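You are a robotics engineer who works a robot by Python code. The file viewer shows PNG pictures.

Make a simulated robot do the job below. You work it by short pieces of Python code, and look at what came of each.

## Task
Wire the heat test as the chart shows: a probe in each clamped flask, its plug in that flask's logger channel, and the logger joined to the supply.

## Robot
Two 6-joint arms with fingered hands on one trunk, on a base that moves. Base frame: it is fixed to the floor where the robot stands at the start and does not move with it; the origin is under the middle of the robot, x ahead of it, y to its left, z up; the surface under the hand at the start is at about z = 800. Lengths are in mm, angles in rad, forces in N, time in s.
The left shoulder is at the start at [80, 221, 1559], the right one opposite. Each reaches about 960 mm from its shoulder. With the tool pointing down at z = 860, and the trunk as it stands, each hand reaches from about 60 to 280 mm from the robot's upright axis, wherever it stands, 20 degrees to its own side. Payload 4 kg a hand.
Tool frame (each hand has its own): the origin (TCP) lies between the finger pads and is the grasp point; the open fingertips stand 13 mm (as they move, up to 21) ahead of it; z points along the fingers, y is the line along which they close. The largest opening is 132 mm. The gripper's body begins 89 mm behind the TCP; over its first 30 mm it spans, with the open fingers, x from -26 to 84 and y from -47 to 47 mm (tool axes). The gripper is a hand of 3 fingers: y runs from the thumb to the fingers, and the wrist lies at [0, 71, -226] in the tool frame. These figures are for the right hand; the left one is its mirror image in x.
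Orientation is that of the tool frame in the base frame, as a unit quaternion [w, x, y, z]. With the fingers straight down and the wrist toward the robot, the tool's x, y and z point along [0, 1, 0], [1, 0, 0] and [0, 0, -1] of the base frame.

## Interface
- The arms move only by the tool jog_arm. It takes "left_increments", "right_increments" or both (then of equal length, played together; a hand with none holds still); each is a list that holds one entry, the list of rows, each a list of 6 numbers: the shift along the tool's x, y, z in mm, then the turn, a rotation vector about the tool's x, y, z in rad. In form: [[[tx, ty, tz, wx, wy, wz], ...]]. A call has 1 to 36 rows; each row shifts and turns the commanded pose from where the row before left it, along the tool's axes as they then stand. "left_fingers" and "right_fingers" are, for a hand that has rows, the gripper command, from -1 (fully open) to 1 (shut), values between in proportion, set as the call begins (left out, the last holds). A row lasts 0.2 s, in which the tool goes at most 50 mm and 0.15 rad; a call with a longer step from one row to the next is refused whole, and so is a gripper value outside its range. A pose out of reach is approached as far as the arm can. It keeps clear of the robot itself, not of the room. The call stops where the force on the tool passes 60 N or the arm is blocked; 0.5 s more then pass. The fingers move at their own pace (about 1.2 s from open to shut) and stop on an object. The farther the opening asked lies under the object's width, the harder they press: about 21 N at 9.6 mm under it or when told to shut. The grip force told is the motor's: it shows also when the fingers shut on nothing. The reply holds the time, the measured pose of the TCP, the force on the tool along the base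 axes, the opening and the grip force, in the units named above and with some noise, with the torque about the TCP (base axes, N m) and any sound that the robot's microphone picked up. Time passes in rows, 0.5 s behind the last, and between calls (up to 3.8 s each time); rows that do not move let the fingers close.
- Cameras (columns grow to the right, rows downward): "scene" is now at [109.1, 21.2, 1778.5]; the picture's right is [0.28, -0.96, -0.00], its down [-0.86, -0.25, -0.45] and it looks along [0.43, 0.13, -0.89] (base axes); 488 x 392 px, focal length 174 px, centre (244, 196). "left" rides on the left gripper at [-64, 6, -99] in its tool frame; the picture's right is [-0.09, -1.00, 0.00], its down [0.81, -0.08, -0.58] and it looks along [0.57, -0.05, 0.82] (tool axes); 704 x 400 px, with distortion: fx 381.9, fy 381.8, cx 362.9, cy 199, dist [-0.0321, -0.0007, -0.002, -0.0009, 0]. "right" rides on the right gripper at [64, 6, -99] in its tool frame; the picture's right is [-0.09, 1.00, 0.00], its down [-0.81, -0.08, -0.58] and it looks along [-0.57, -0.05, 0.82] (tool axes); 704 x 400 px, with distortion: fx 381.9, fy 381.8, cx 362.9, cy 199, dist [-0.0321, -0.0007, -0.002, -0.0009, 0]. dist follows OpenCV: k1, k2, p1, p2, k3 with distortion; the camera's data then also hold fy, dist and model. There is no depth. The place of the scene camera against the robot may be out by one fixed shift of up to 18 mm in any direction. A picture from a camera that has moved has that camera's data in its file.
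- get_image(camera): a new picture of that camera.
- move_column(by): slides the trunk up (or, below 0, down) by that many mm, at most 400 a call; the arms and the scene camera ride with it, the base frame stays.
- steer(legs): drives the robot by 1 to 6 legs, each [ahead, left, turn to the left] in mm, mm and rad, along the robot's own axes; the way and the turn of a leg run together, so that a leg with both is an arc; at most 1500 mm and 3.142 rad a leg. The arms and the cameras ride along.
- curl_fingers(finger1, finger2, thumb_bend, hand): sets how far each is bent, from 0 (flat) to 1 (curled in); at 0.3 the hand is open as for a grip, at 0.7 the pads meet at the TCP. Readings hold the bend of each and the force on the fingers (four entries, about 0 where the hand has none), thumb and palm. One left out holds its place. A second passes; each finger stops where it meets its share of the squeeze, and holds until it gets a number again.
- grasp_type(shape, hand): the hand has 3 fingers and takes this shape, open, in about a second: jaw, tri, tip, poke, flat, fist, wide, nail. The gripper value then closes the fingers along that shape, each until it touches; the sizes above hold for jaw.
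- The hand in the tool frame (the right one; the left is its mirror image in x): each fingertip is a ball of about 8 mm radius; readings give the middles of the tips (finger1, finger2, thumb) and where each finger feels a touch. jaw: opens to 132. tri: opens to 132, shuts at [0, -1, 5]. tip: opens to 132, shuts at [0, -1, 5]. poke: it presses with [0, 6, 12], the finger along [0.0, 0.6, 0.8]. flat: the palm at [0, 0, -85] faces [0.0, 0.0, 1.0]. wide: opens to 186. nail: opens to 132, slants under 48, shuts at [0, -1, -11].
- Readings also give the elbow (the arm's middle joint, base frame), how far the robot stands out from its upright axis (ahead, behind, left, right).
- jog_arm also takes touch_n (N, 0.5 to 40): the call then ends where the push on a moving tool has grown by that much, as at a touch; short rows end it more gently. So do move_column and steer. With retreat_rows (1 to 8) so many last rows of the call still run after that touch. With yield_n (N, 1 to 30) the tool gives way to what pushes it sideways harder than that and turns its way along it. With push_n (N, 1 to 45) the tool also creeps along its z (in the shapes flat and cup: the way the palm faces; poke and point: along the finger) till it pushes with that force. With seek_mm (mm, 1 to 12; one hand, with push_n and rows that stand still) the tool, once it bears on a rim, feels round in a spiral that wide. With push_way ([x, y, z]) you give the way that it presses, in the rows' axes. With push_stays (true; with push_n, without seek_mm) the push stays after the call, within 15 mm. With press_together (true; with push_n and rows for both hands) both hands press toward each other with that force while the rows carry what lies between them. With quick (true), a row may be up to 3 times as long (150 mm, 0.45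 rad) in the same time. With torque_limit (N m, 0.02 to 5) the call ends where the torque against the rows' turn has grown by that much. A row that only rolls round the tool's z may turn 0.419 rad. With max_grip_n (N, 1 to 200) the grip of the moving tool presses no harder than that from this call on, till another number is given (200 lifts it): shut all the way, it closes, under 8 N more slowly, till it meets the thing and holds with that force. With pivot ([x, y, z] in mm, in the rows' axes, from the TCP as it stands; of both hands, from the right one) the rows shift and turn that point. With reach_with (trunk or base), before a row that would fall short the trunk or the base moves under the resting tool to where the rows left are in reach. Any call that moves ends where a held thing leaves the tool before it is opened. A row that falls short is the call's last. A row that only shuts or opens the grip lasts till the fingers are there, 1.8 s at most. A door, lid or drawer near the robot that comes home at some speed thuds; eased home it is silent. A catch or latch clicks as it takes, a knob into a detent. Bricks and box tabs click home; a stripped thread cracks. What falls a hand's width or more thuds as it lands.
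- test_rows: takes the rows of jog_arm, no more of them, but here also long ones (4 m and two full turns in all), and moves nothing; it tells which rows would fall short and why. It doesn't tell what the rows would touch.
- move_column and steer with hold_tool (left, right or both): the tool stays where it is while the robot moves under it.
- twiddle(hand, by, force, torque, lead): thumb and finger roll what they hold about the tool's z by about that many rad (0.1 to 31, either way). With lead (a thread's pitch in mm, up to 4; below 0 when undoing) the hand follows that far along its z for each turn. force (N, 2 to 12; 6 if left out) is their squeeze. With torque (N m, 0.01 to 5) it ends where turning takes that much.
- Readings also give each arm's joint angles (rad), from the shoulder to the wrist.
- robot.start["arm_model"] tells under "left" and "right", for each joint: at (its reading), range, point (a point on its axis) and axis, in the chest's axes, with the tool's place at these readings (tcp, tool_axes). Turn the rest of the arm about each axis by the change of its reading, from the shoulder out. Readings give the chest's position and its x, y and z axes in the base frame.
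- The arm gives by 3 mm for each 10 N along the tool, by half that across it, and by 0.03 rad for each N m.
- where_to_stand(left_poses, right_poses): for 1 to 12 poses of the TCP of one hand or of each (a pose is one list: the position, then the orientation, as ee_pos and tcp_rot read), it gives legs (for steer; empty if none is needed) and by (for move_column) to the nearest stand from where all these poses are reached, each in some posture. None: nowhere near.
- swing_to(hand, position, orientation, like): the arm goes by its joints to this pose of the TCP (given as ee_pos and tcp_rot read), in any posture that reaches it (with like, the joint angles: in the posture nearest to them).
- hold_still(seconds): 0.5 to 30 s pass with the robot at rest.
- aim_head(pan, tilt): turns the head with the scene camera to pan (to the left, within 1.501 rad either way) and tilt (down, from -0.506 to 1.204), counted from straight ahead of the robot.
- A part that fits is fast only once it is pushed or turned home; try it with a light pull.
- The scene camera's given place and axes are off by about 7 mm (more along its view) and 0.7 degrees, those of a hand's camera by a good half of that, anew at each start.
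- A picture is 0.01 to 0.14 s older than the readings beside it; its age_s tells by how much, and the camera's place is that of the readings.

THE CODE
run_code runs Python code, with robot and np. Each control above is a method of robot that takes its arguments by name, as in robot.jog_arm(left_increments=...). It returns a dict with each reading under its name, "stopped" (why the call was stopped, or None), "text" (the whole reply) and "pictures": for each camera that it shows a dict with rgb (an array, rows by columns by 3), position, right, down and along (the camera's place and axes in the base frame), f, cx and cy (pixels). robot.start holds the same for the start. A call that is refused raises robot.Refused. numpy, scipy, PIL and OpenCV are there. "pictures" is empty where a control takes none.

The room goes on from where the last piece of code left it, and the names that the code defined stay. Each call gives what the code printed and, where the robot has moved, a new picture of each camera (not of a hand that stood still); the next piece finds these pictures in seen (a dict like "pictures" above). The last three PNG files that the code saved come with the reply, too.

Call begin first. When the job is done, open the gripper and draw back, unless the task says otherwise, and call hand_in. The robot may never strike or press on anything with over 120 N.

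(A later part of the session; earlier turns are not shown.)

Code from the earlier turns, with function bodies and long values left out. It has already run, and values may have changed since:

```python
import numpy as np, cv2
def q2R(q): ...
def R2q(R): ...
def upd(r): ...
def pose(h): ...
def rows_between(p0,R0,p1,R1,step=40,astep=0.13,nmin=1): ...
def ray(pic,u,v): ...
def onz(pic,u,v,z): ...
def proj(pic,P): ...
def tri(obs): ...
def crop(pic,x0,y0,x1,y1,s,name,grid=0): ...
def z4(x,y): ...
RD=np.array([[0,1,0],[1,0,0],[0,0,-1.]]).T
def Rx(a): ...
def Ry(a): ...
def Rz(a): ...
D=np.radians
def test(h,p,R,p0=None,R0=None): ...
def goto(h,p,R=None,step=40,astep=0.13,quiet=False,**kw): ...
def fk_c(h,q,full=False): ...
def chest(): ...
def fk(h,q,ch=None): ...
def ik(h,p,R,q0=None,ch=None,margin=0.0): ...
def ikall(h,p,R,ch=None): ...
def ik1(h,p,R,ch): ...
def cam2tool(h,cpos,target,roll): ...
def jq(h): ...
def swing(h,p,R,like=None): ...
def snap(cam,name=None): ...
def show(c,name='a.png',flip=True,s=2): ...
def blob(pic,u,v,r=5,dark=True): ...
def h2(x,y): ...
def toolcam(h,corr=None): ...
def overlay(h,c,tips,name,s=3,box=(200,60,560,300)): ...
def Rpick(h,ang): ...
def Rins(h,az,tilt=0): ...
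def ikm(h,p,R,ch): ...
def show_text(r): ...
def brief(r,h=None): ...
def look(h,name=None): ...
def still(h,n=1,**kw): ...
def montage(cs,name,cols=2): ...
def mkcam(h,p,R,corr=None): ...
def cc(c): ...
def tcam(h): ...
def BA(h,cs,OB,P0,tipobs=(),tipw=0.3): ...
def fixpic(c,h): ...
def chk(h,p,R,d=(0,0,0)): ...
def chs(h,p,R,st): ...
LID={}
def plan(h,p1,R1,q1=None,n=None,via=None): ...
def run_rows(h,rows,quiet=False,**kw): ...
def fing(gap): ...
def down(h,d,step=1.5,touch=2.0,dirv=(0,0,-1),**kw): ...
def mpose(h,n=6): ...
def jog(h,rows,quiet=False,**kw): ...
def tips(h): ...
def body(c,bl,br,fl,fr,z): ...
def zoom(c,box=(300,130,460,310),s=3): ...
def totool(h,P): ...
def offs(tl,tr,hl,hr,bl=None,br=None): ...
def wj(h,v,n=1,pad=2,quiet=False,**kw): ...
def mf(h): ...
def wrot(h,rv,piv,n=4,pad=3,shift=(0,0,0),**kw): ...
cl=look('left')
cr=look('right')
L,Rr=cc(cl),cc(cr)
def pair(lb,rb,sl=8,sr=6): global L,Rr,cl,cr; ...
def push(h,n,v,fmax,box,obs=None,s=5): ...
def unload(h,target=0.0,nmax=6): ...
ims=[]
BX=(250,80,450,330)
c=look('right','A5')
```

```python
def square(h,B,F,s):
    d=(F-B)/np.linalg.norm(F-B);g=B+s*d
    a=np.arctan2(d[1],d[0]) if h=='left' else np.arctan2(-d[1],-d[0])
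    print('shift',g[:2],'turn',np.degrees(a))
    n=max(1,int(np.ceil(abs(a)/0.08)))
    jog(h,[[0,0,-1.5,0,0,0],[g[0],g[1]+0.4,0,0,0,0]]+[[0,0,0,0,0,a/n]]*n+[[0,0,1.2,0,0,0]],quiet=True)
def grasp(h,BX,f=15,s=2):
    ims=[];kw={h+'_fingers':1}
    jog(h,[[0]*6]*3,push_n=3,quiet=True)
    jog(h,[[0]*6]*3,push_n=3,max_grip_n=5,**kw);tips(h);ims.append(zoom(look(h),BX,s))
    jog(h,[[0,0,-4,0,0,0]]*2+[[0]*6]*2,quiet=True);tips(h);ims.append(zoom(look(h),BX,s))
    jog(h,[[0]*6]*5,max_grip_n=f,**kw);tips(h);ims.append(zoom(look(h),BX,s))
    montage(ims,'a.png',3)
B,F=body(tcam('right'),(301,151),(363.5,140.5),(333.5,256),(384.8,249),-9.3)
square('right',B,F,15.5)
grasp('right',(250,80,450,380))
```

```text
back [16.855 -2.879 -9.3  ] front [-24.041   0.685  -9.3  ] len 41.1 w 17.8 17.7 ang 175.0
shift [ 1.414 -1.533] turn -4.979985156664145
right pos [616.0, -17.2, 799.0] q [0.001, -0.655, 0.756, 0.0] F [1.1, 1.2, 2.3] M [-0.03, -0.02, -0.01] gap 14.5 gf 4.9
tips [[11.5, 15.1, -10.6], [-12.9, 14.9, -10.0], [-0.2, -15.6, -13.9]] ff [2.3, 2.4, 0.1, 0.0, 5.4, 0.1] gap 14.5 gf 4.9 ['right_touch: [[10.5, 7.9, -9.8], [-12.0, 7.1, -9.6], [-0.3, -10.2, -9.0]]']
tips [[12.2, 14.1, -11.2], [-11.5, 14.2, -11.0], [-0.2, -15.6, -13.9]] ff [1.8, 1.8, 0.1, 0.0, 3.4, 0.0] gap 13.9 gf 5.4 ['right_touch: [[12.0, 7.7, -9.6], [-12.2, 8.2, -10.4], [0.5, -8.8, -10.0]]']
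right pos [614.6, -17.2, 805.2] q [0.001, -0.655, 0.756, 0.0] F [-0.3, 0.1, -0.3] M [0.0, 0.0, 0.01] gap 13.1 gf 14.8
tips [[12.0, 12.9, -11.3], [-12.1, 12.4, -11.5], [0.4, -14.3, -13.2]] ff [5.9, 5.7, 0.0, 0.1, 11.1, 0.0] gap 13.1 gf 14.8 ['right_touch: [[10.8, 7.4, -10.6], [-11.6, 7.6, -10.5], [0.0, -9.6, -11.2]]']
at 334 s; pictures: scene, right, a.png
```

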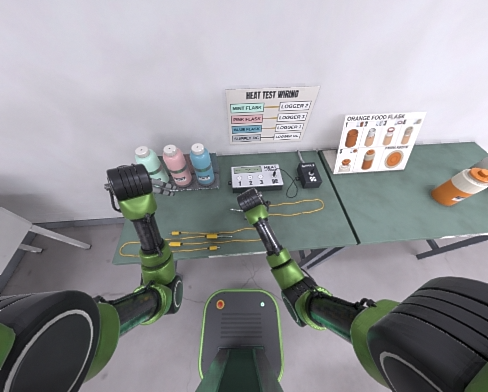

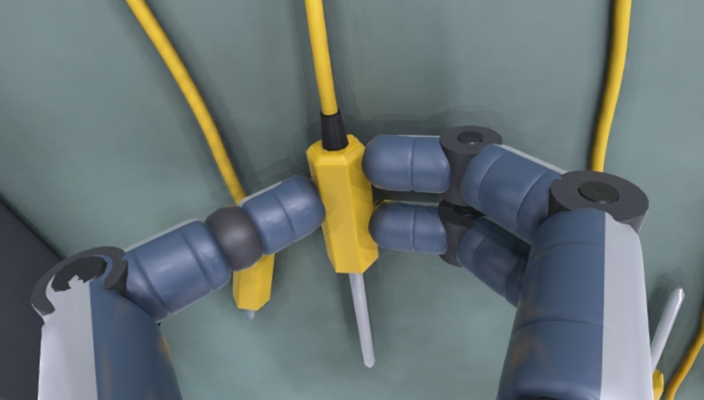

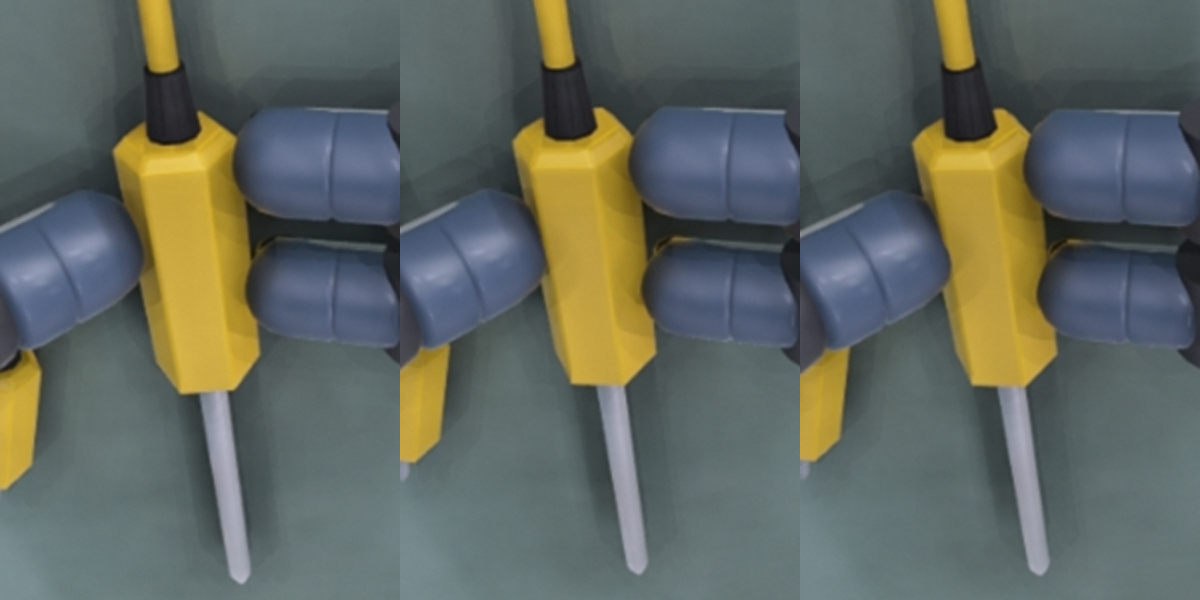

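```python
jog('right',[[0,0,-10,0,0,0]]*4,quiet=True);goto('right',[615,0,950],None,step=20);tips('right')
for d in [(0,0,0),(0,120,0),(0,120,60),(-40,150,60)]:
    print(d)
    for az in (10,25):
        print('  ',az,chk('right',[823,220,1160],Rins('right',D(az)),d)[:1],chk('right',[823,220,1069],Rins('right',D(az)),d)[:1])
    for cp in ([780,460,1150],[700,430,1130]):
        p,R=cam2tool('left',cp,[815,218,1070],D(180));print('   L',p,chk('left',p,R,d)[:1])
```

```text
right pos [614.3, 1.5, 948.4] q [0.001, -0.655, 0.756, 0.0] F [-0.5, 0.2, 0.6] M [-0.04, 0.01, 0.0] gap 13.0 gf 15.3
tips [[12.0, 12.9, -11.3], [-12.1, 12.4, -11.5], [0.4, -14.3, -13.2]] ff [5.6, 5.5, 0.0, 0.0, 11.0, 0.0] gap 13.0 gf 15.3 ['right_touch: [[11.0, 8.5, -9.5], [-12.4, 8.5, -9.6], [-0.2, -8.5, -11.5]]']
(0, 0, 0)
   10 [[-0.6, 0.51, 1.55, 0.53, -0.56, 1.11]] [[-0.61, 0.45, 1.38, 0.83, -0.37, 0.78]]
   25 [[-0.49, 0.52, 1.53, 1.02, -0.79, 0.72]] [[-0.49, 0.46, 1.36, 1.25, -0.69, 0.4]]
   L [ 797.793  350.359 1109.826] [[0.41, 0.79, 1.46, 0.71, -1.55, -3.0]]
   L [ 755.886  330.995 1097.962] [[0.39, 0.54, 1.86, 0.49, -1.5, -2.65]]
(0, 120, 0)
   10 [[-0.4, 0.37, 1.78, 0.76, -0.73, 0.96]] [[-0.4, 0.29, 1.62, 1.0, -0.58, 0.65]]
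   25 [[-0.27, 0.41, 1.71, 1.15, -0.99, 0.69]] [[-0.28, 0.33, 1.55, 1.31, -0.9, 0.41]]
   L [ 797.793  350.359 1109.826] [[0.21, 0.71, 1.62, 0.57, -1.52, -2.83]]
   L [ 755.886  330.995 1097.962] [[0.14, 0.48, 1.97, 0.29, -1.48, -2.48]]
(0, 120, 60)
   10 [[-0.4, 0.31, 1.68, 0.9, -0.63, 0.77]] [[-0.4, 0.27, 1.47, 1.25, -0.51, 0.36]]
   25 [[-0.28, 0.36, 1.62, 1.25, -0.93, 0.51]] [[-0.28, 0.31, 1.41, 1.44, -0.87, 0.2]]
   L [ 797.793  350.359 1109.826] [[0.21, 0.62, 1.58, 0.58, -1.42, -2.9]]
   L [ 755.886  330.995 1097.962] [[0.14, 0.37, 1.92, 0.3, -1.34, -2.52]]
(-40, 150, 60)
   10 [[-0.31, 0.38, 1.57, 1.03, -0.67, 0.65]] [[-0.31, 0.34, 1.36, 1.36, -0.58, 0.25]]
   25 [[-0.2, 0.44, 1.49, 1.32, -0.98, 0.43]] [[-0.2, 0.41, 1.27, 1.49, -0.94, 0.13]]
   L [ 797.793  350.359 1109.826] [[0.14, 0.7, 1.43, 0.54, -1.33, -2.89]]
   L [ 755.886  330.995 1097.962] [[0.07, 0.46, 1.79, 0.24, -1.27, -2.48]]
at 337 s; pictures: scene, right
```

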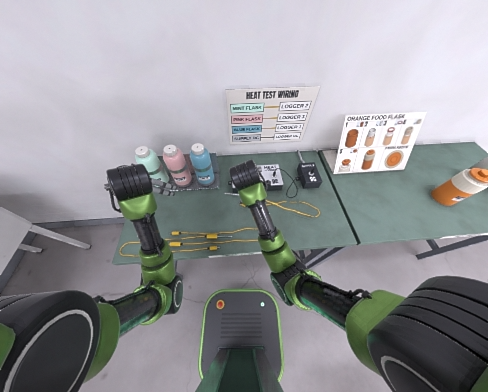

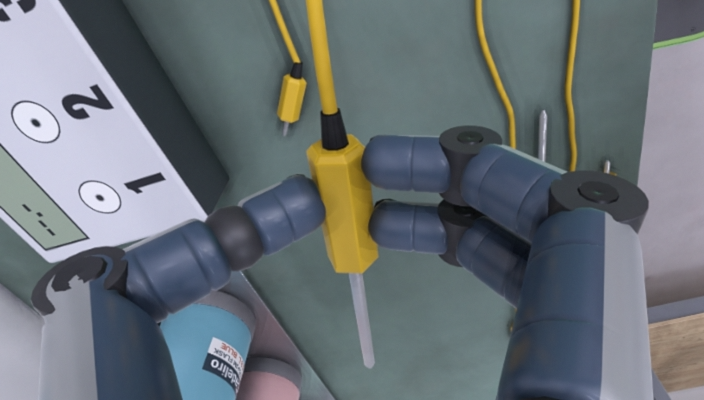

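```python
p,R=cam2tool('left',[770,480,1150],[815,218,1075],D(170));print(p,ik('left',p,R,[0.4,0.7,0,1.5,0.6,-1.5,-2.8]))
goto('left',[640,380,1130],Ry(D(-40))@Rz(D(-120))@RD)
rows,path,w=plan('left',p,R,[0.4,0.7,1.5,0.6,-1.5,-2.8]);print(len(rows),w)
if w<2: run_rows('left',rows)
rows,path,w=plan('right',[740,130,1170],Rins('right',D(25)),[-0.45,0.4,1.7,1.0,-0.85,0.72],via=[-50,-40,0]);print(len(rows),w)
for p,R,q in path[::5]: print(p,'tip',-R[:,0],'z',R[:,2],q.round(2))
```

```text
[ 790.287  369.292 1114.17 ] (array([ 0.439,  0.847,  0.   ,  1.366,  0.683, -1.636, -2.884]), 0.0062235330557731975)
left pos [640.0, 379.9, 1128.9] q [-0.086, 0.909, -0.244, 0.327] F [-1.2, 0.4, 0.0] M [0.01, -0.02, 0.01] gap 131.8 gf 0.1
12 0.006271775424273717
left pos [790.4, 367.4, 1117.3] q [0.255, 0.723, -0.601, 0.226] F [0.1, 0.2, -0.6] M [0.0, 0.01, -0.01] gap 131.8 gf 0.1
[ 0.44   0.831  0.     1.421  0.688 -1.651 -2.866]
39 0.0022156133164968907
[614.3   1.7 948.5] tip [0.142 0.99  0.002] z [ 0.002  0.001 -1.   ] [-0.5   0.27  0.    1.99 -0.39 -1.66 -2.66]
[610.817   2.47  976.897] tip [0.352 0.841 0.411] z [ 0.066  0.416 -0.907] [-0.34  0.19  0.    2.15 -0.12 -1.63 -2.33]
[ 610.471    5.749 1005.295] tip [0.545 0.487 0.682] z [ 0.148  0.745 -0.65 ] [-0.18  0.11  0.    2.22  0.16 -1.56 -1.97]
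[ 615.895   13.646 1033.692] tip [0.708 0.031 0.705] z [ 0.259  0.918 -0.301] [-0.08  0.03  0.    2.21  0.42 -1.46 -1.59]
[ 628.802   27.527 1062.09 ] tip [ 0.809 -0.379  0.45 ] z [0.407 0.913 0.037] [-0.07 -0.02  0.    2.17  0.61 -1.34 -1.18]
[ 649.704   47.806 1090.487] tip [ 0.799 -0.602 -0.01 ] z [0.584 0.77  0.258] [-0.15 -0.03  0.    2.13  0.75 -1.22 -0.69]
[ 677.836   73.867 1118.885] tip [ 0.64  -0.565 -0.521] z [0.757 0.579 0.302] [-0.27  0.02  0.    2.09  0.84 -1.11 -0.15]
[ 711.274  104.174 1147.282] tip [ 0.328 -0.298 -0.896] z [0.88  0.442 0.175] [-0.36  0.14  0.    2.05  0.91 -1.02  0.42]
at 342 s; pictures: scene, left
```

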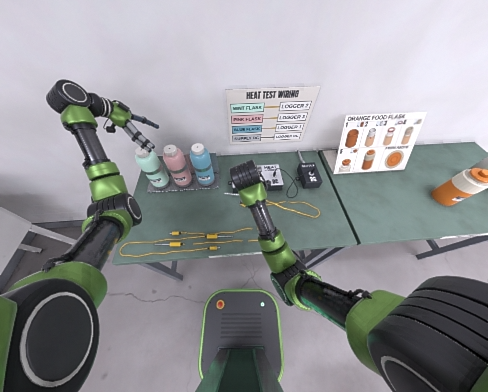

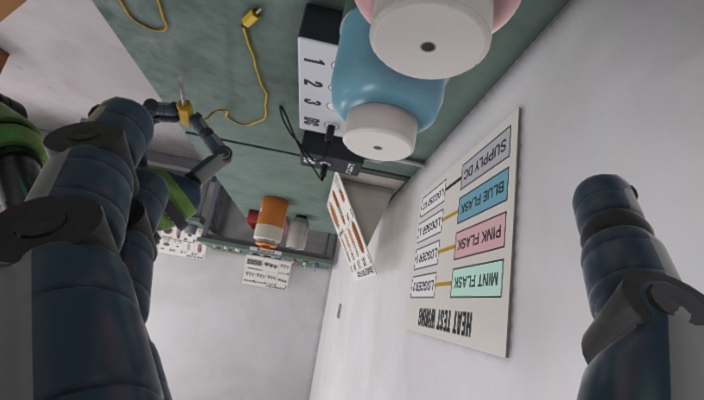

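```python
run_rows('right',rows);tips('right')
R=Rins('right',D(25));tipT=np.array([-98,0,-8.5])
goto('right',LID['blue']+[0,0,25]-R@tipT,R,step=15);still('right',2)
pair((320,120,440,330),(320,240,420,400),5,6)
```

```text
right pos [742.3, 129.1, 1170.3] q [-0.151, 0.691, 0.154, 0.689] F [0.8, -0.2, -0.5] M [-0.01, 0.02, -0.01] gap 10.0 gf 15.2
[-0.396  0.257  0.     2.     0.962 -0.963  0.881]
tips [[11.9, 12.2, -10.3], [-11.6, 11.6, -11.2], [0.3, -13.5, -13.8]] ff [6.1, 6.2, 0.0, 0.0, 10.8, 0.0] gap 10.0 gf 15.2 ['right_touch: [[8.6, 6.4, -4.5], [-10.5, 7.5, -5.4], [-0.7, -7.8, -9.9]]']
right pos [822.3, 221.2, 1165.7] q [-0.153, 0.691, 0.15, 0.691] F [0.5, -1.0, -1.4] M [-0.02, 0.0, -0.05] gap 10.0 gf 14.8
at 354 s; pictures: scene, right, l.png, r.png
```

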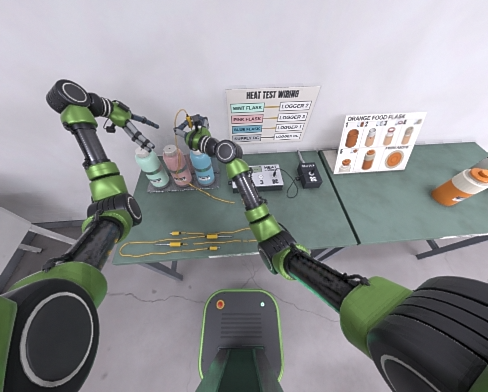

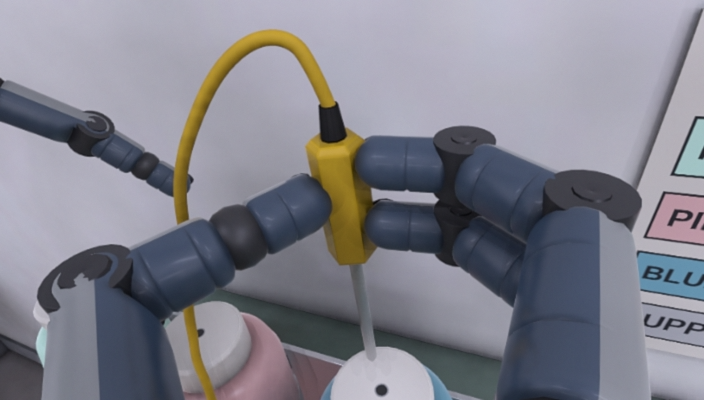

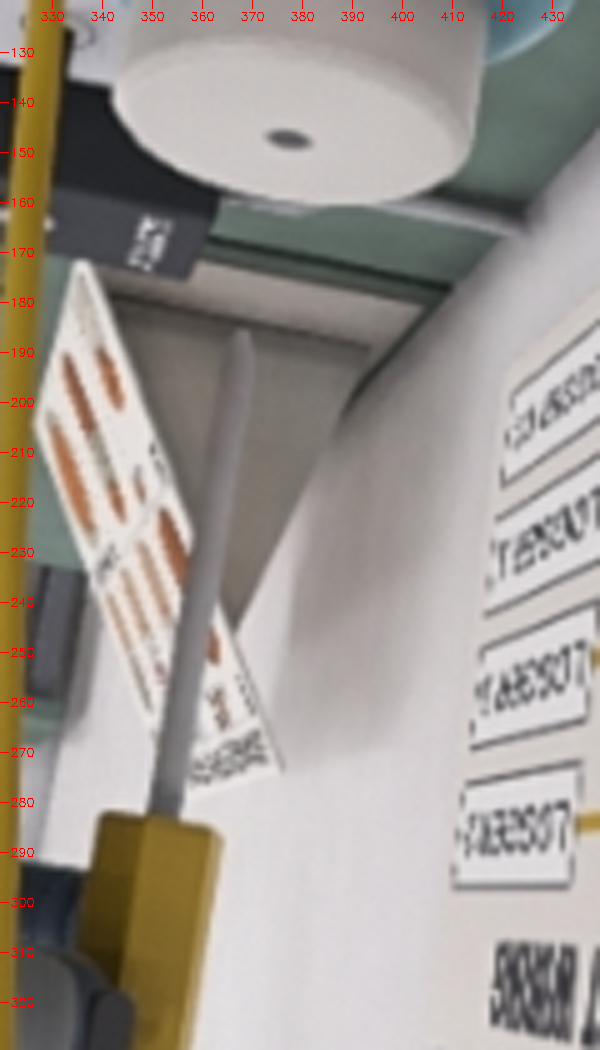

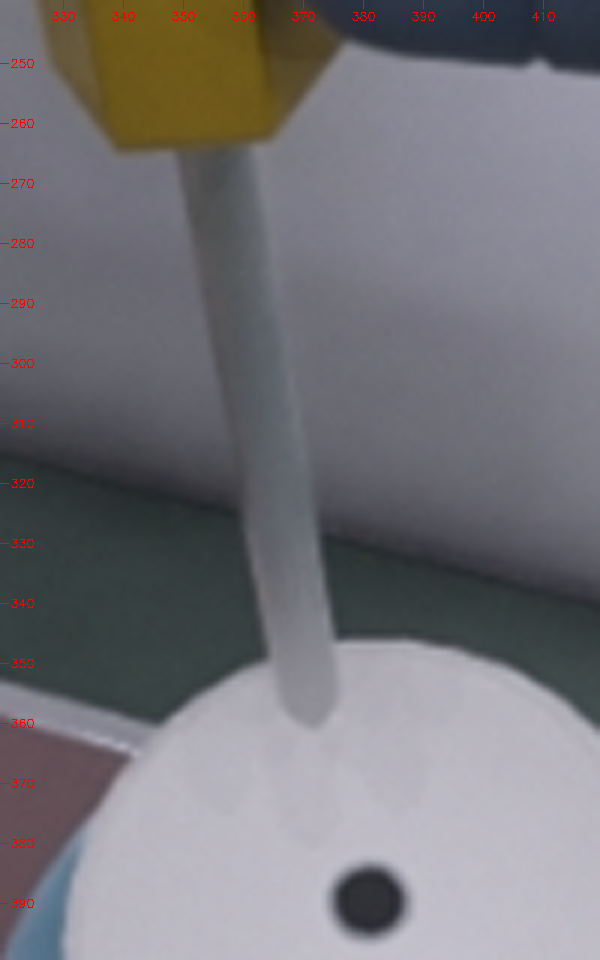

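```python
def axis(l1,l2,r1,r2):
    n1=np.cross(ray(L,*l1)[1],ray(L,*l2)[1]);n2=np.cross(ray(Rr,*r1)[1],ray(Rr,*r2)[1]);d=np.cross(n1,n2);d/=np.linalg.norm(d)
    d=d if d[2]<0 else -d;print('axis',d,'tilt deg',np.degrees(np.arccos(-d[2])).round(1));return d
d=axis((367.5,190),(352.3,281),(370.6,355),(355.3,265))
o=offs((368,185.5),(371.7,360),blob(cl,377,147.3,7),blob(cr,381,389.7,9))
```

```text
axis [ 0.01  -0.013 -1.   ] tilt deg 0.9
tip [ 818.3  221.5 1068.4] [0.7, 0.7] hole [ 821.1  220.1 1037.4] [0.7, 0.7] hole-tip [  2.8  -1.4 -31. ]
at 354 s; pictures: none, as the robot has not moved
```

```python
def straighten(h,d,tipw):
    p,R=pose(h);rv=np.cross(d,[0,0,-1.]);piv=R.T@(np.array(tipw)-p)
    return wrot(h,rv,piv,n=3,pad=0)
straighten('right',d,[818.3,221.5,1068.4])
wj('right',[2.8,-1.4,-10],3,pad=0,quiet=True);wj('right',[0,0,-16],8,touch_n=2)
pair((340,120,420,260),(330,310,420,400),7,8)
```

```text
right pos [826.6, 218.9, 1139.3] q [-0.156, 0.692, 0.147, 0.689] F [-0.9, 0.3, -0.4] M [-0.04, 0.02, 0.0] gap 9.8 gf 15.2
at 358 s; pictures: scene, right, l.png, r.png
```

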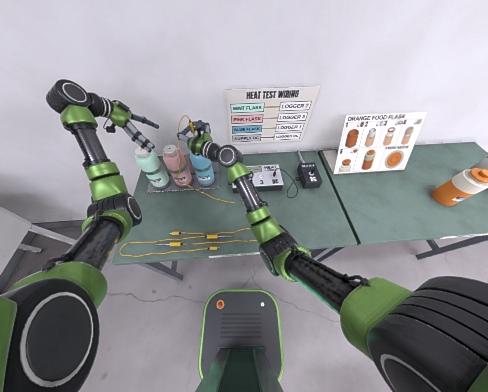

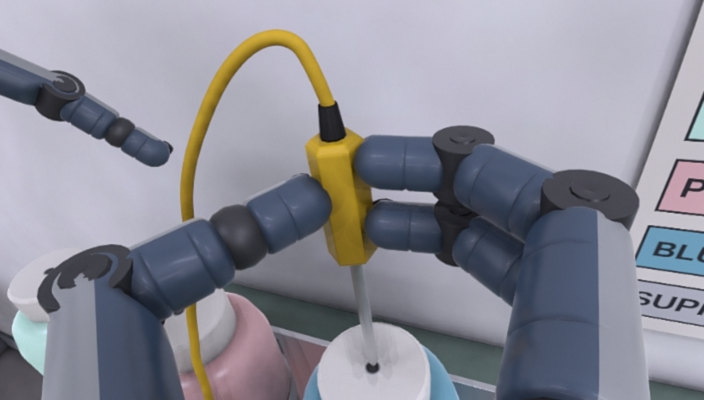

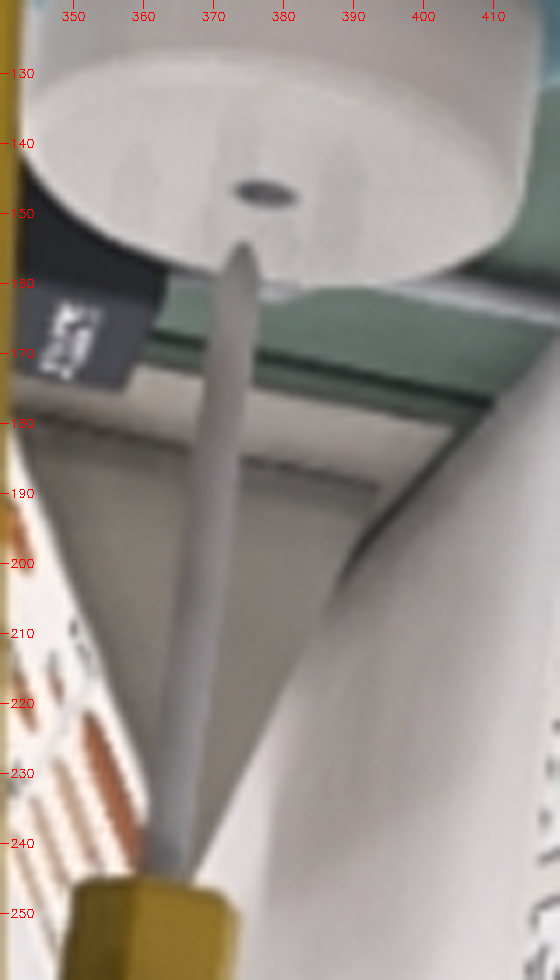

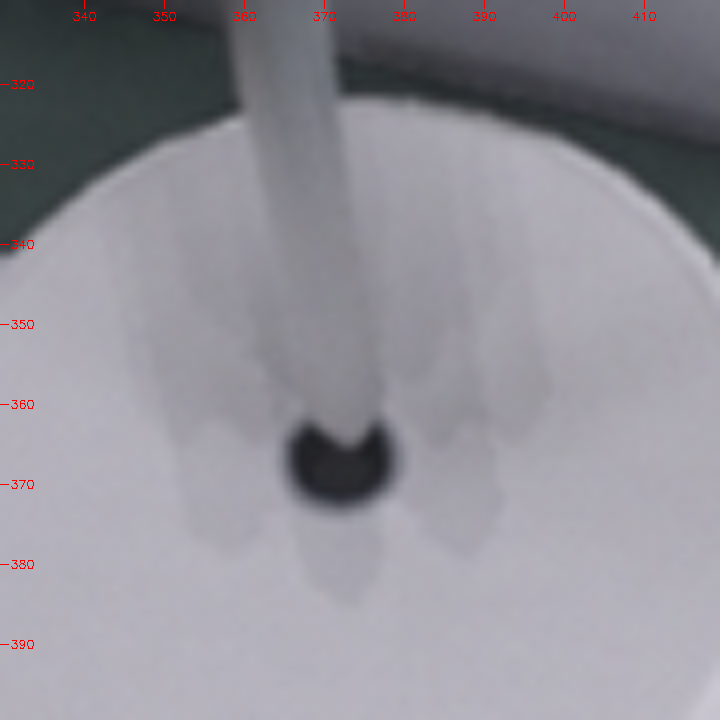

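```python
d=axis((373.3,160),(363,243),(371.3,358),(355.6,268))
o=offs((374.2,154),(373,364.5),(377.3,147.2),(372,366.7))
wj('right',[o[0],o[1],-1],1,quiet=True)
wj('right',[0,0,-20],14,touch_n=3);tips('right')
pair((340,120,420,260),(330,250,420,400),7,6)
```

```text
axis [-0.027 -0.022 -0.999] tilt deg 2.0
tip [ 819.1  217.4 1041.7] [0.3, 0.3] hole [ 820.4  219.  1036.6] [0.2, 0.2] hole-tip [ 1.3  1.6 -5.1]
right pos [827.5, 220.2, 1118.9] q [-0.156, 0.693, 0.147, 0.688] F [-0.6, 0.7, 0.2] M [-0.01, 0.0, -0.02] gap 9.6 gf 14.3
tips [[11.3, 10.7, -11.5], [-11.6, 11.6, -11.2], [0.3, -13.5, -13.8]] ff [6.3, 7.1, 0.0, 0.0, 11.6, 0.0] gap 9.6 gf 14.3 ['right_touch: [[10.8, 5.9, -4.5], [-11.8, 7.1, -4.9], [0.3, -8.0, -10.0]]']
at 363 s; pictures: scene, right, l.png, r.png
```

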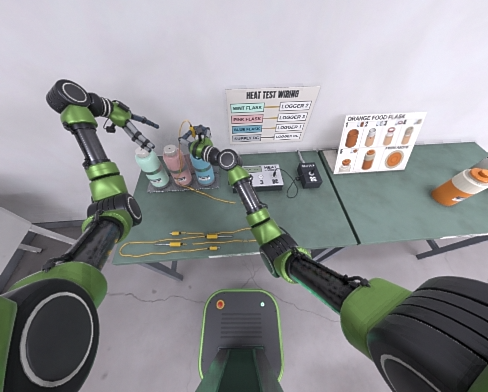

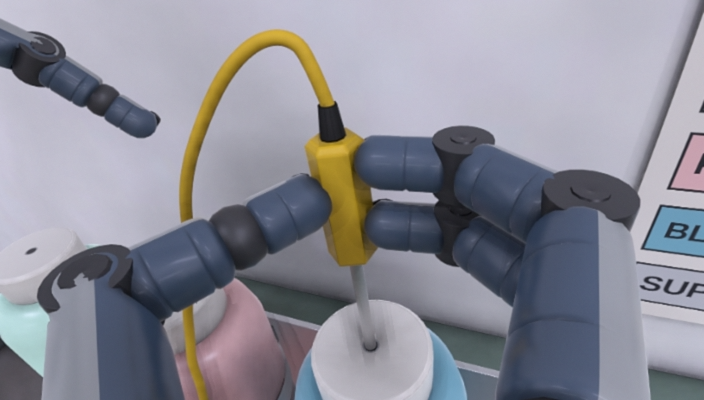

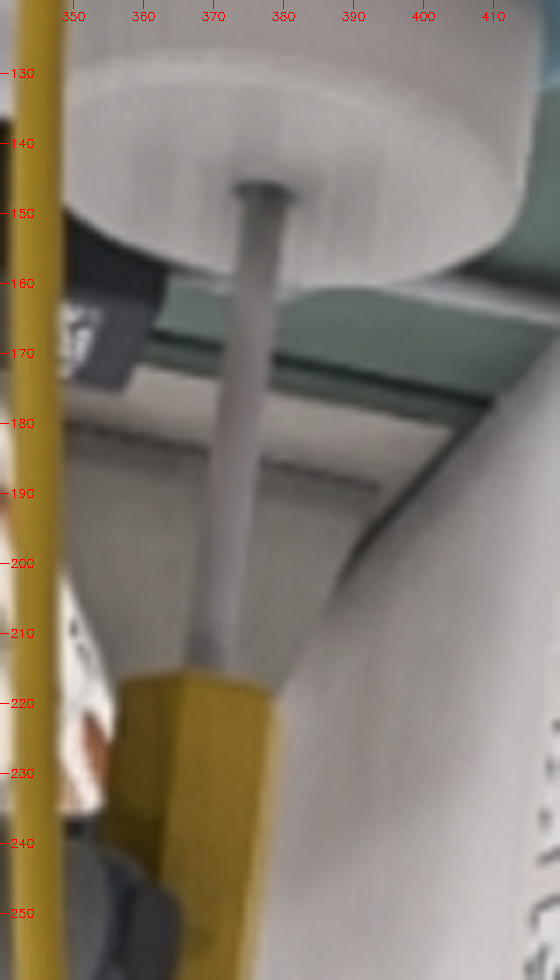

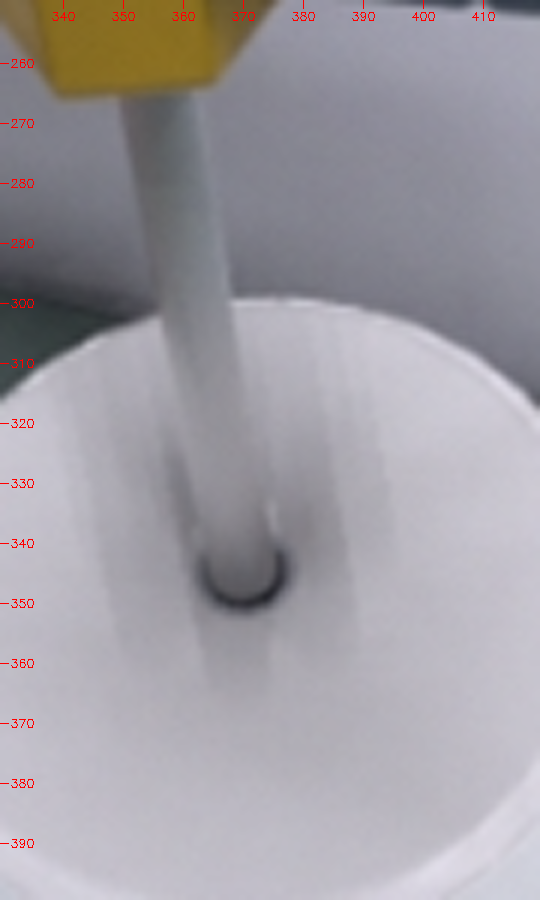

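```python
straighten('right',d,[820.4,219,1036.6])
wj('right',[0,0,-58],29,touch_n=4);tips('right');print(mf('right'))
pair((330,110,430,260),(300,200,420,350),6,6)
```

```text
right pos [824.0, 218.5, 1102.3] q [-0.163, 0.682, 0.142, 0.699] F [0.3, -0.8, -2.5] M [-0.04, -0.03, 0.01] gap 9.6 gf 15.0
STOPPED stopped in row 10 (right hand): the force on the tool changed by as much as was asked; the commanded pose now lies on the row's line, as far along as the tool got
stopped in row 10 (right hand): the force on the tool changed by as much as was asked; the commanded pose now lies on the row's line, as far along as the tool got
tips [[11.3, 10.7, -11.5], [-11.6, 11.6, -11.2], [0.3, -13.5, -13.8]] ff [5.9, 6.7, 0.1, 0.0, 10.7, 0.0] gap 9.6 gf 15.0 ['right_touch: [[10.6, 6.1, -4.6], [-12.2, 6.8, -5.8], [0.8, -7.8, -10.3]]']
[-0.2  -0.7  -0.71]
at 366 s; pictures: scene, right, l.png, r.png
```

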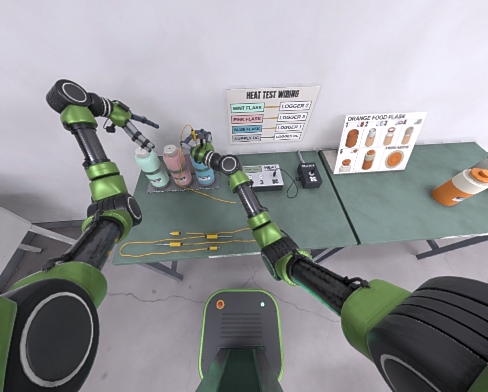

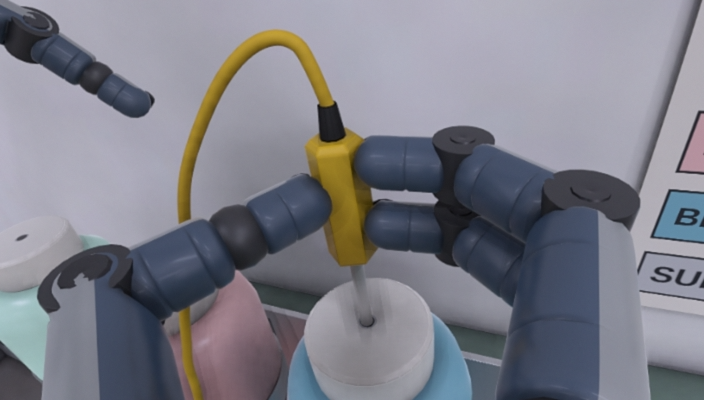

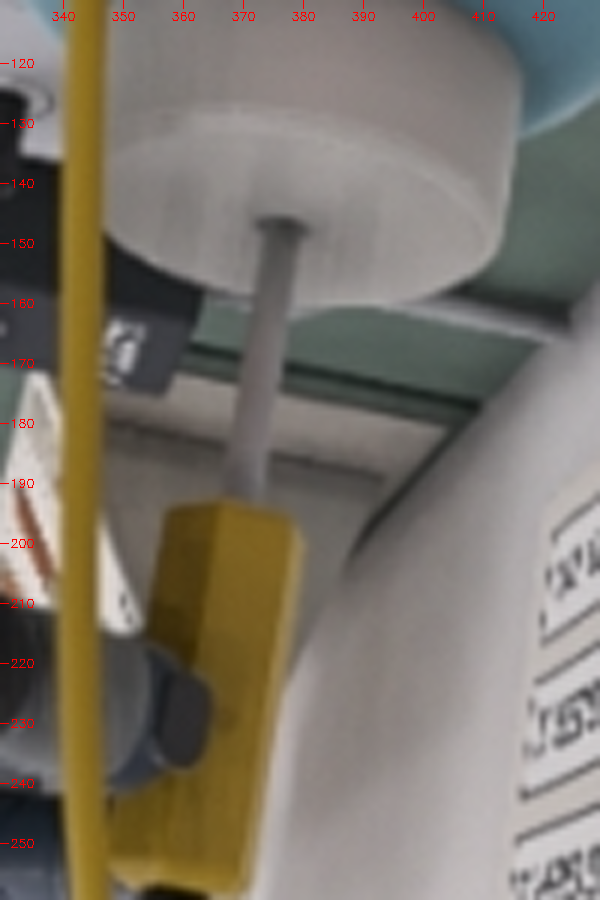

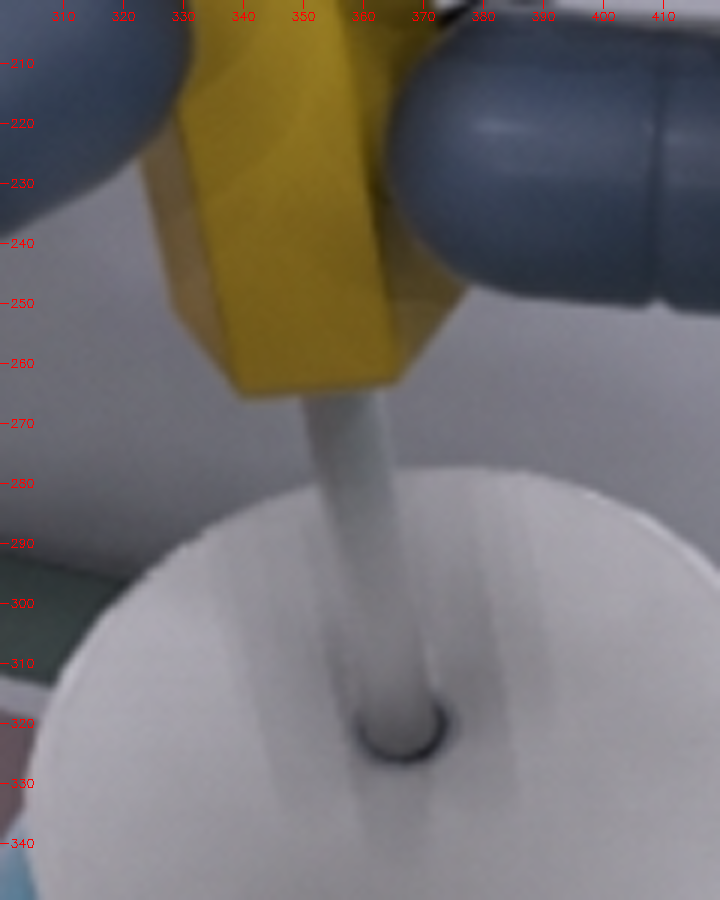

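```python
push('right',5,[0,0,-3],11,(340,120,410,260),s=4)
```

```text
[823.6, 218.3, 1101.9] [ 0.   -0.33  1.54] [0.0, 0.03, 0.0] [5.9, 6.6, 0.0, 0.1, 10.2, 0.0] None
[823.0, 219.4, 1100.0] [ 0.66 -1.54  3.9 ] [-0.05, 0.0, -0.01] [6.0, 7.0, 0.0, 0.0, 9.7, 0.0] None
[824.7, 218.5, 1098.8] [ 0.27 -0.7   4.12] [-0.02, 0.02, 0.01] [5.4, 6.6, 0.0, 0.0, 9.7, 0.0] None
[825.6, 218.0, 1094.4] [-0.44 -1.11  6.7 ] [-0.01, 0.03, 0.03] [5.5, 6.4, 0.1, 0.0, 9.4, 0.0] None
[823.3, 218.8, 1093.7] [-0.85 -2.77  7.4 ] [-0.02, 0.04, -0.02] [5.6, 6.7, 0.0, 0.0, 9.6, 0.0] None
tips [[11.8, 9.9, -13.1], [-11.9, 12.5, -11.3], [0.3, -13.5, -13.8]] ff [5.6, 6.7, 0.0, 0.0, 9.6, 0.0] gap 9.7 gf 15.2 ['right_touch: [[11.2, 5.4, -7.2], [-10.4, 7.1, -3.7], [1.2, -7.8, -8.0]]']
at 372 s; pictures: scene, right, a.png
```

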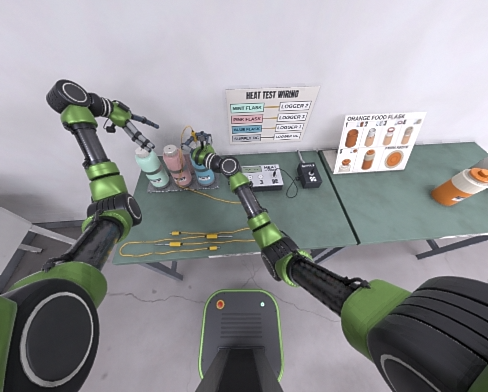

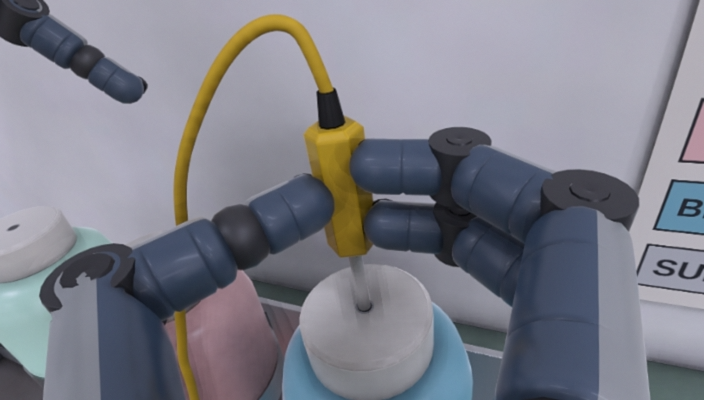

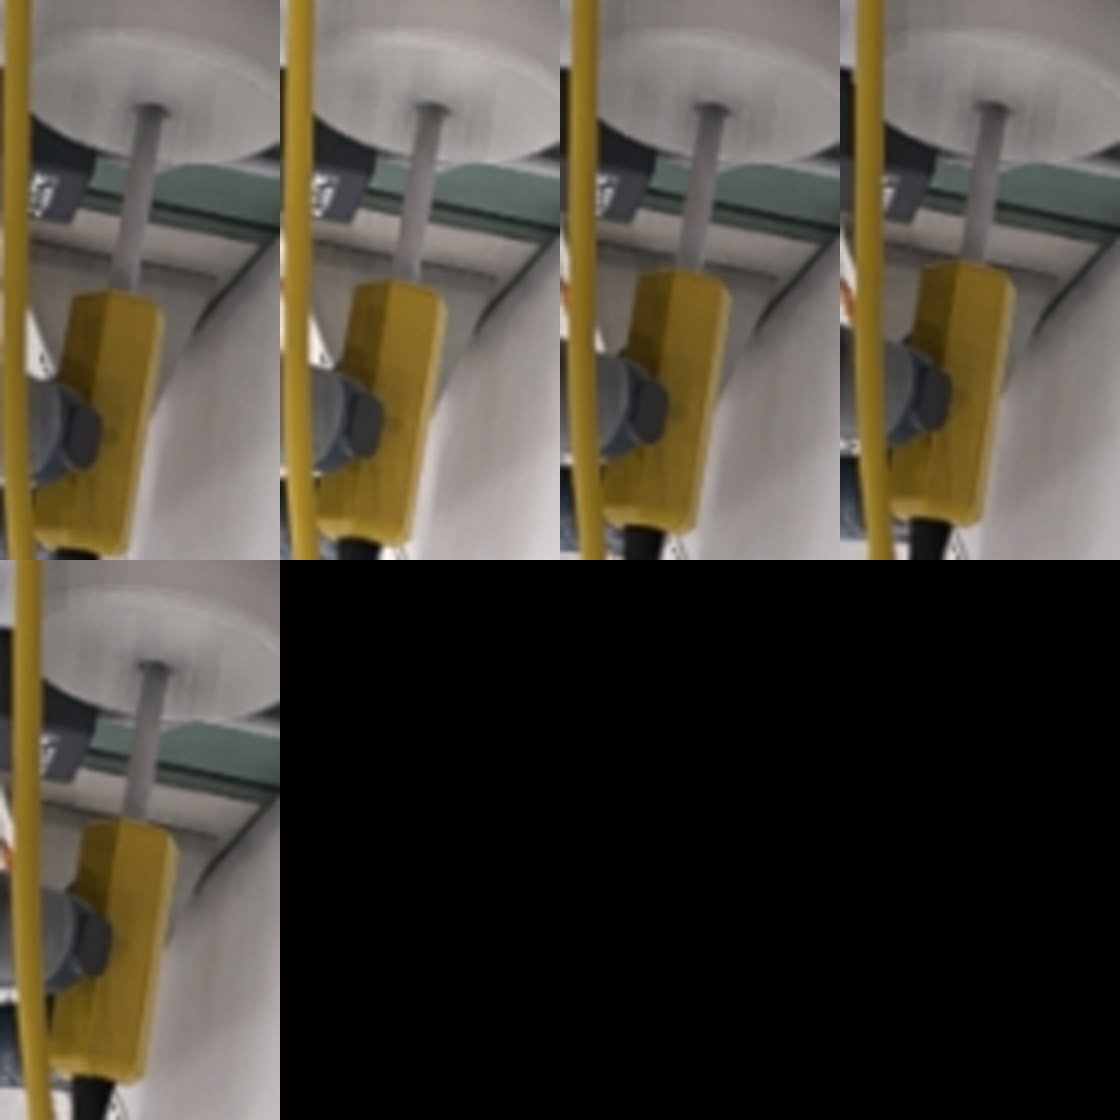

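```python
unload('right')
jog('right',[[0]*6]*2,right_fingers=fing(27),max_grip_n=200);tips('right')
pair((330,110,430,280),(280,70,420,330),5,4)
```

```text
[823.3, 218.7, 1093.8] [-0.49 -1.19  0.66]
right pos [823.6, 219.0, 1093.5] q [-0.163, 0.682, 0.141, 0.699] F [-0.4, -0.3, 0.2] M [0.02, 0.0, -0.03] gap 26.7 gf 0.1
tips [[11.5, 20.5, -11.2], [-11.9, 21.3, -10.1], [0.1, -21.7, -12.2]] ff [0.0, 0.1, 0.1, 0.1, 0.0, 0.0] gap 26.7 gf 0.1 []
at 374 s; pictures: scene, right, l.png, r.png
```

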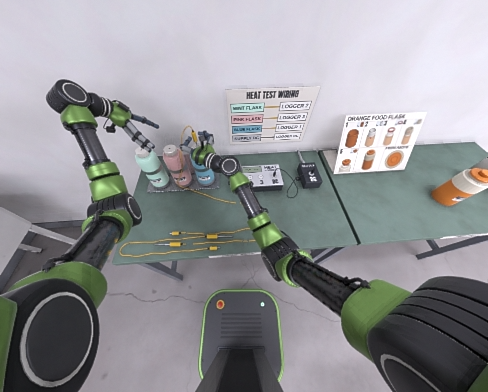

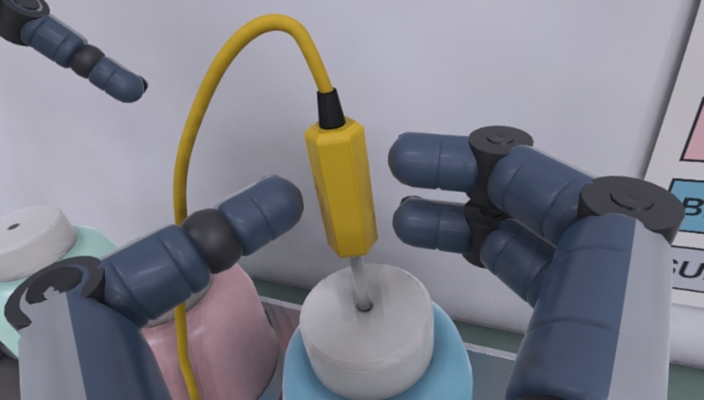

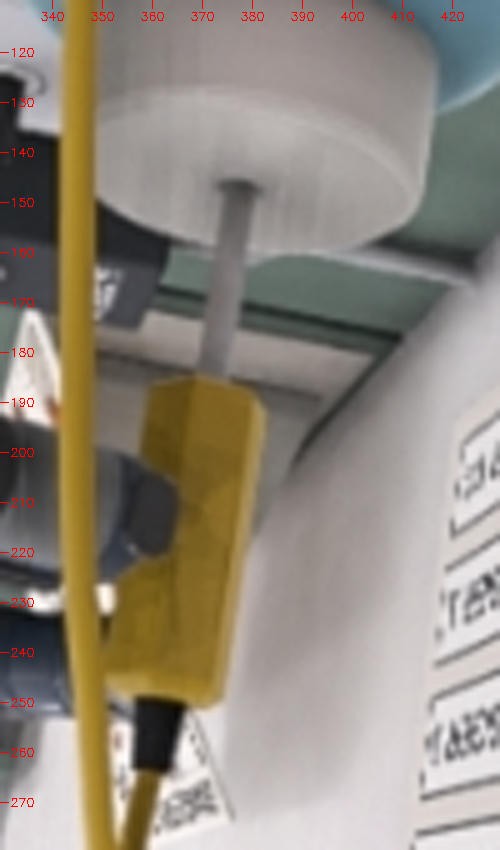

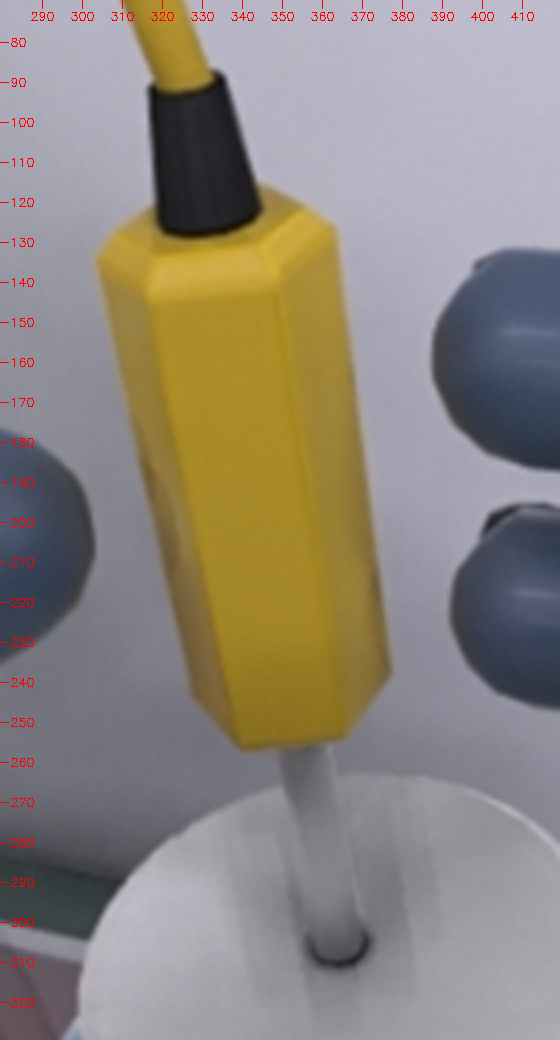

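```python
B,F=body(tcam('right'),(303.5,134.5),(363.7,127.5),(327,242),(377.3,237.5),-5)
d=axis((376.5,152),(372.5,183),(363.3,303),(355.8,258))
jog('right',[[B[0]-7,B[1]*0.6+F[1]*0.4+0.3,0,0,0,0],[0,0,6,0,0,0],[0]*6])
jog('right',[[0]*6]*5,right_fingers=1,max_grip_n=21);tips('right');print(mf('right'))
push('right',5,[0,0,-3],15,(340,120,410,260),s=4)
```

```text
back [19.253 -2.393 -5.   ] front [-21.866  -1.517  -5.   ] len 41.1 w 17.2 17.5 ang 178.8
axis [-0.025 -0.014 -1.   ] tilt deg 1.6
right pos [829.0, 221.4, 1105.2] q [-0.163, 0.682, 0.141, 0.699] F [0.2, 0.5, 0.0] M [0.0, 0.02, 0.0] gap 27.0 gf 0.0
right pos [828.3, 220.7, 1107.2] q [-0.163, 0.681, 0.141, 0.7] F [-1.6, -0.9, 1.8] M [-0.04, -0.01, 0.0] gap 12.1 gf 20.3
tips [[11.9, 12.8, -12.3], [-11.9, 15.0, -10.9], [-0.4, -11.6, -13.8]] ff [7.5, 8.5, 0.0, 0.0, 14.9, 0.1] gap 12.1 gf 20.3 ['right_touch: [[7.6, 7.6, -9.3], [-12.4, 9.8, -8.7], [0.1, -7.2, -10.6]]']
[-0.35 -0.44  0.38]
[827.6, 221.8, 1106.0] [-1.17 -1.38  5.38] [-0.09, 0.03, 0.03] [7.6, 8.2, 0.1, 0.0, 14.4, 0.0] None
[827.7, 221.8, 1105.7] [-2.83 -2.75  9.29] [-0.1, 0.08, 0.0] [8.8, 8.4, 0.0, 0.1, 15.0, 0.0] None
[827.0, 221.2, 1104.6] [-2.27 -2.79 12.78] [-0.1, 0.11, 0.04] [9.7, 8.3, 0.0, 0.0, 14.7, 0.1] None
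[827.8, 222.1, 1099.6] [-1.8  -2.89 10.25] [-0.15, 0.09, 0.03] [10.1, 8.9, 0.0, 0.1, 15.7, 0.1] None
[827.2, 220.9, 1097.0] [-2.19 -3.05 10.09] [-0.09, 0.09, 0.03] [11.0, 8.7, 0.1, 0.0, 16.2, 0.0] None
tips [[12.2, 12.0, -12.0], [-12.6, 13.1, -11.8], [-0.1, -13.1, -13.4]] ff [11.0, 8.7, 0.1, 0.0, 16.2, 0.0] gap 11.7 gf 21.3 ['right_touch: [[8.8, 7.1, -6.9], [-11.8, 7.5, -8.4], [0.5, -7.8, -10.0]]']
at 383 s; pictures: scene, right, a.png
```

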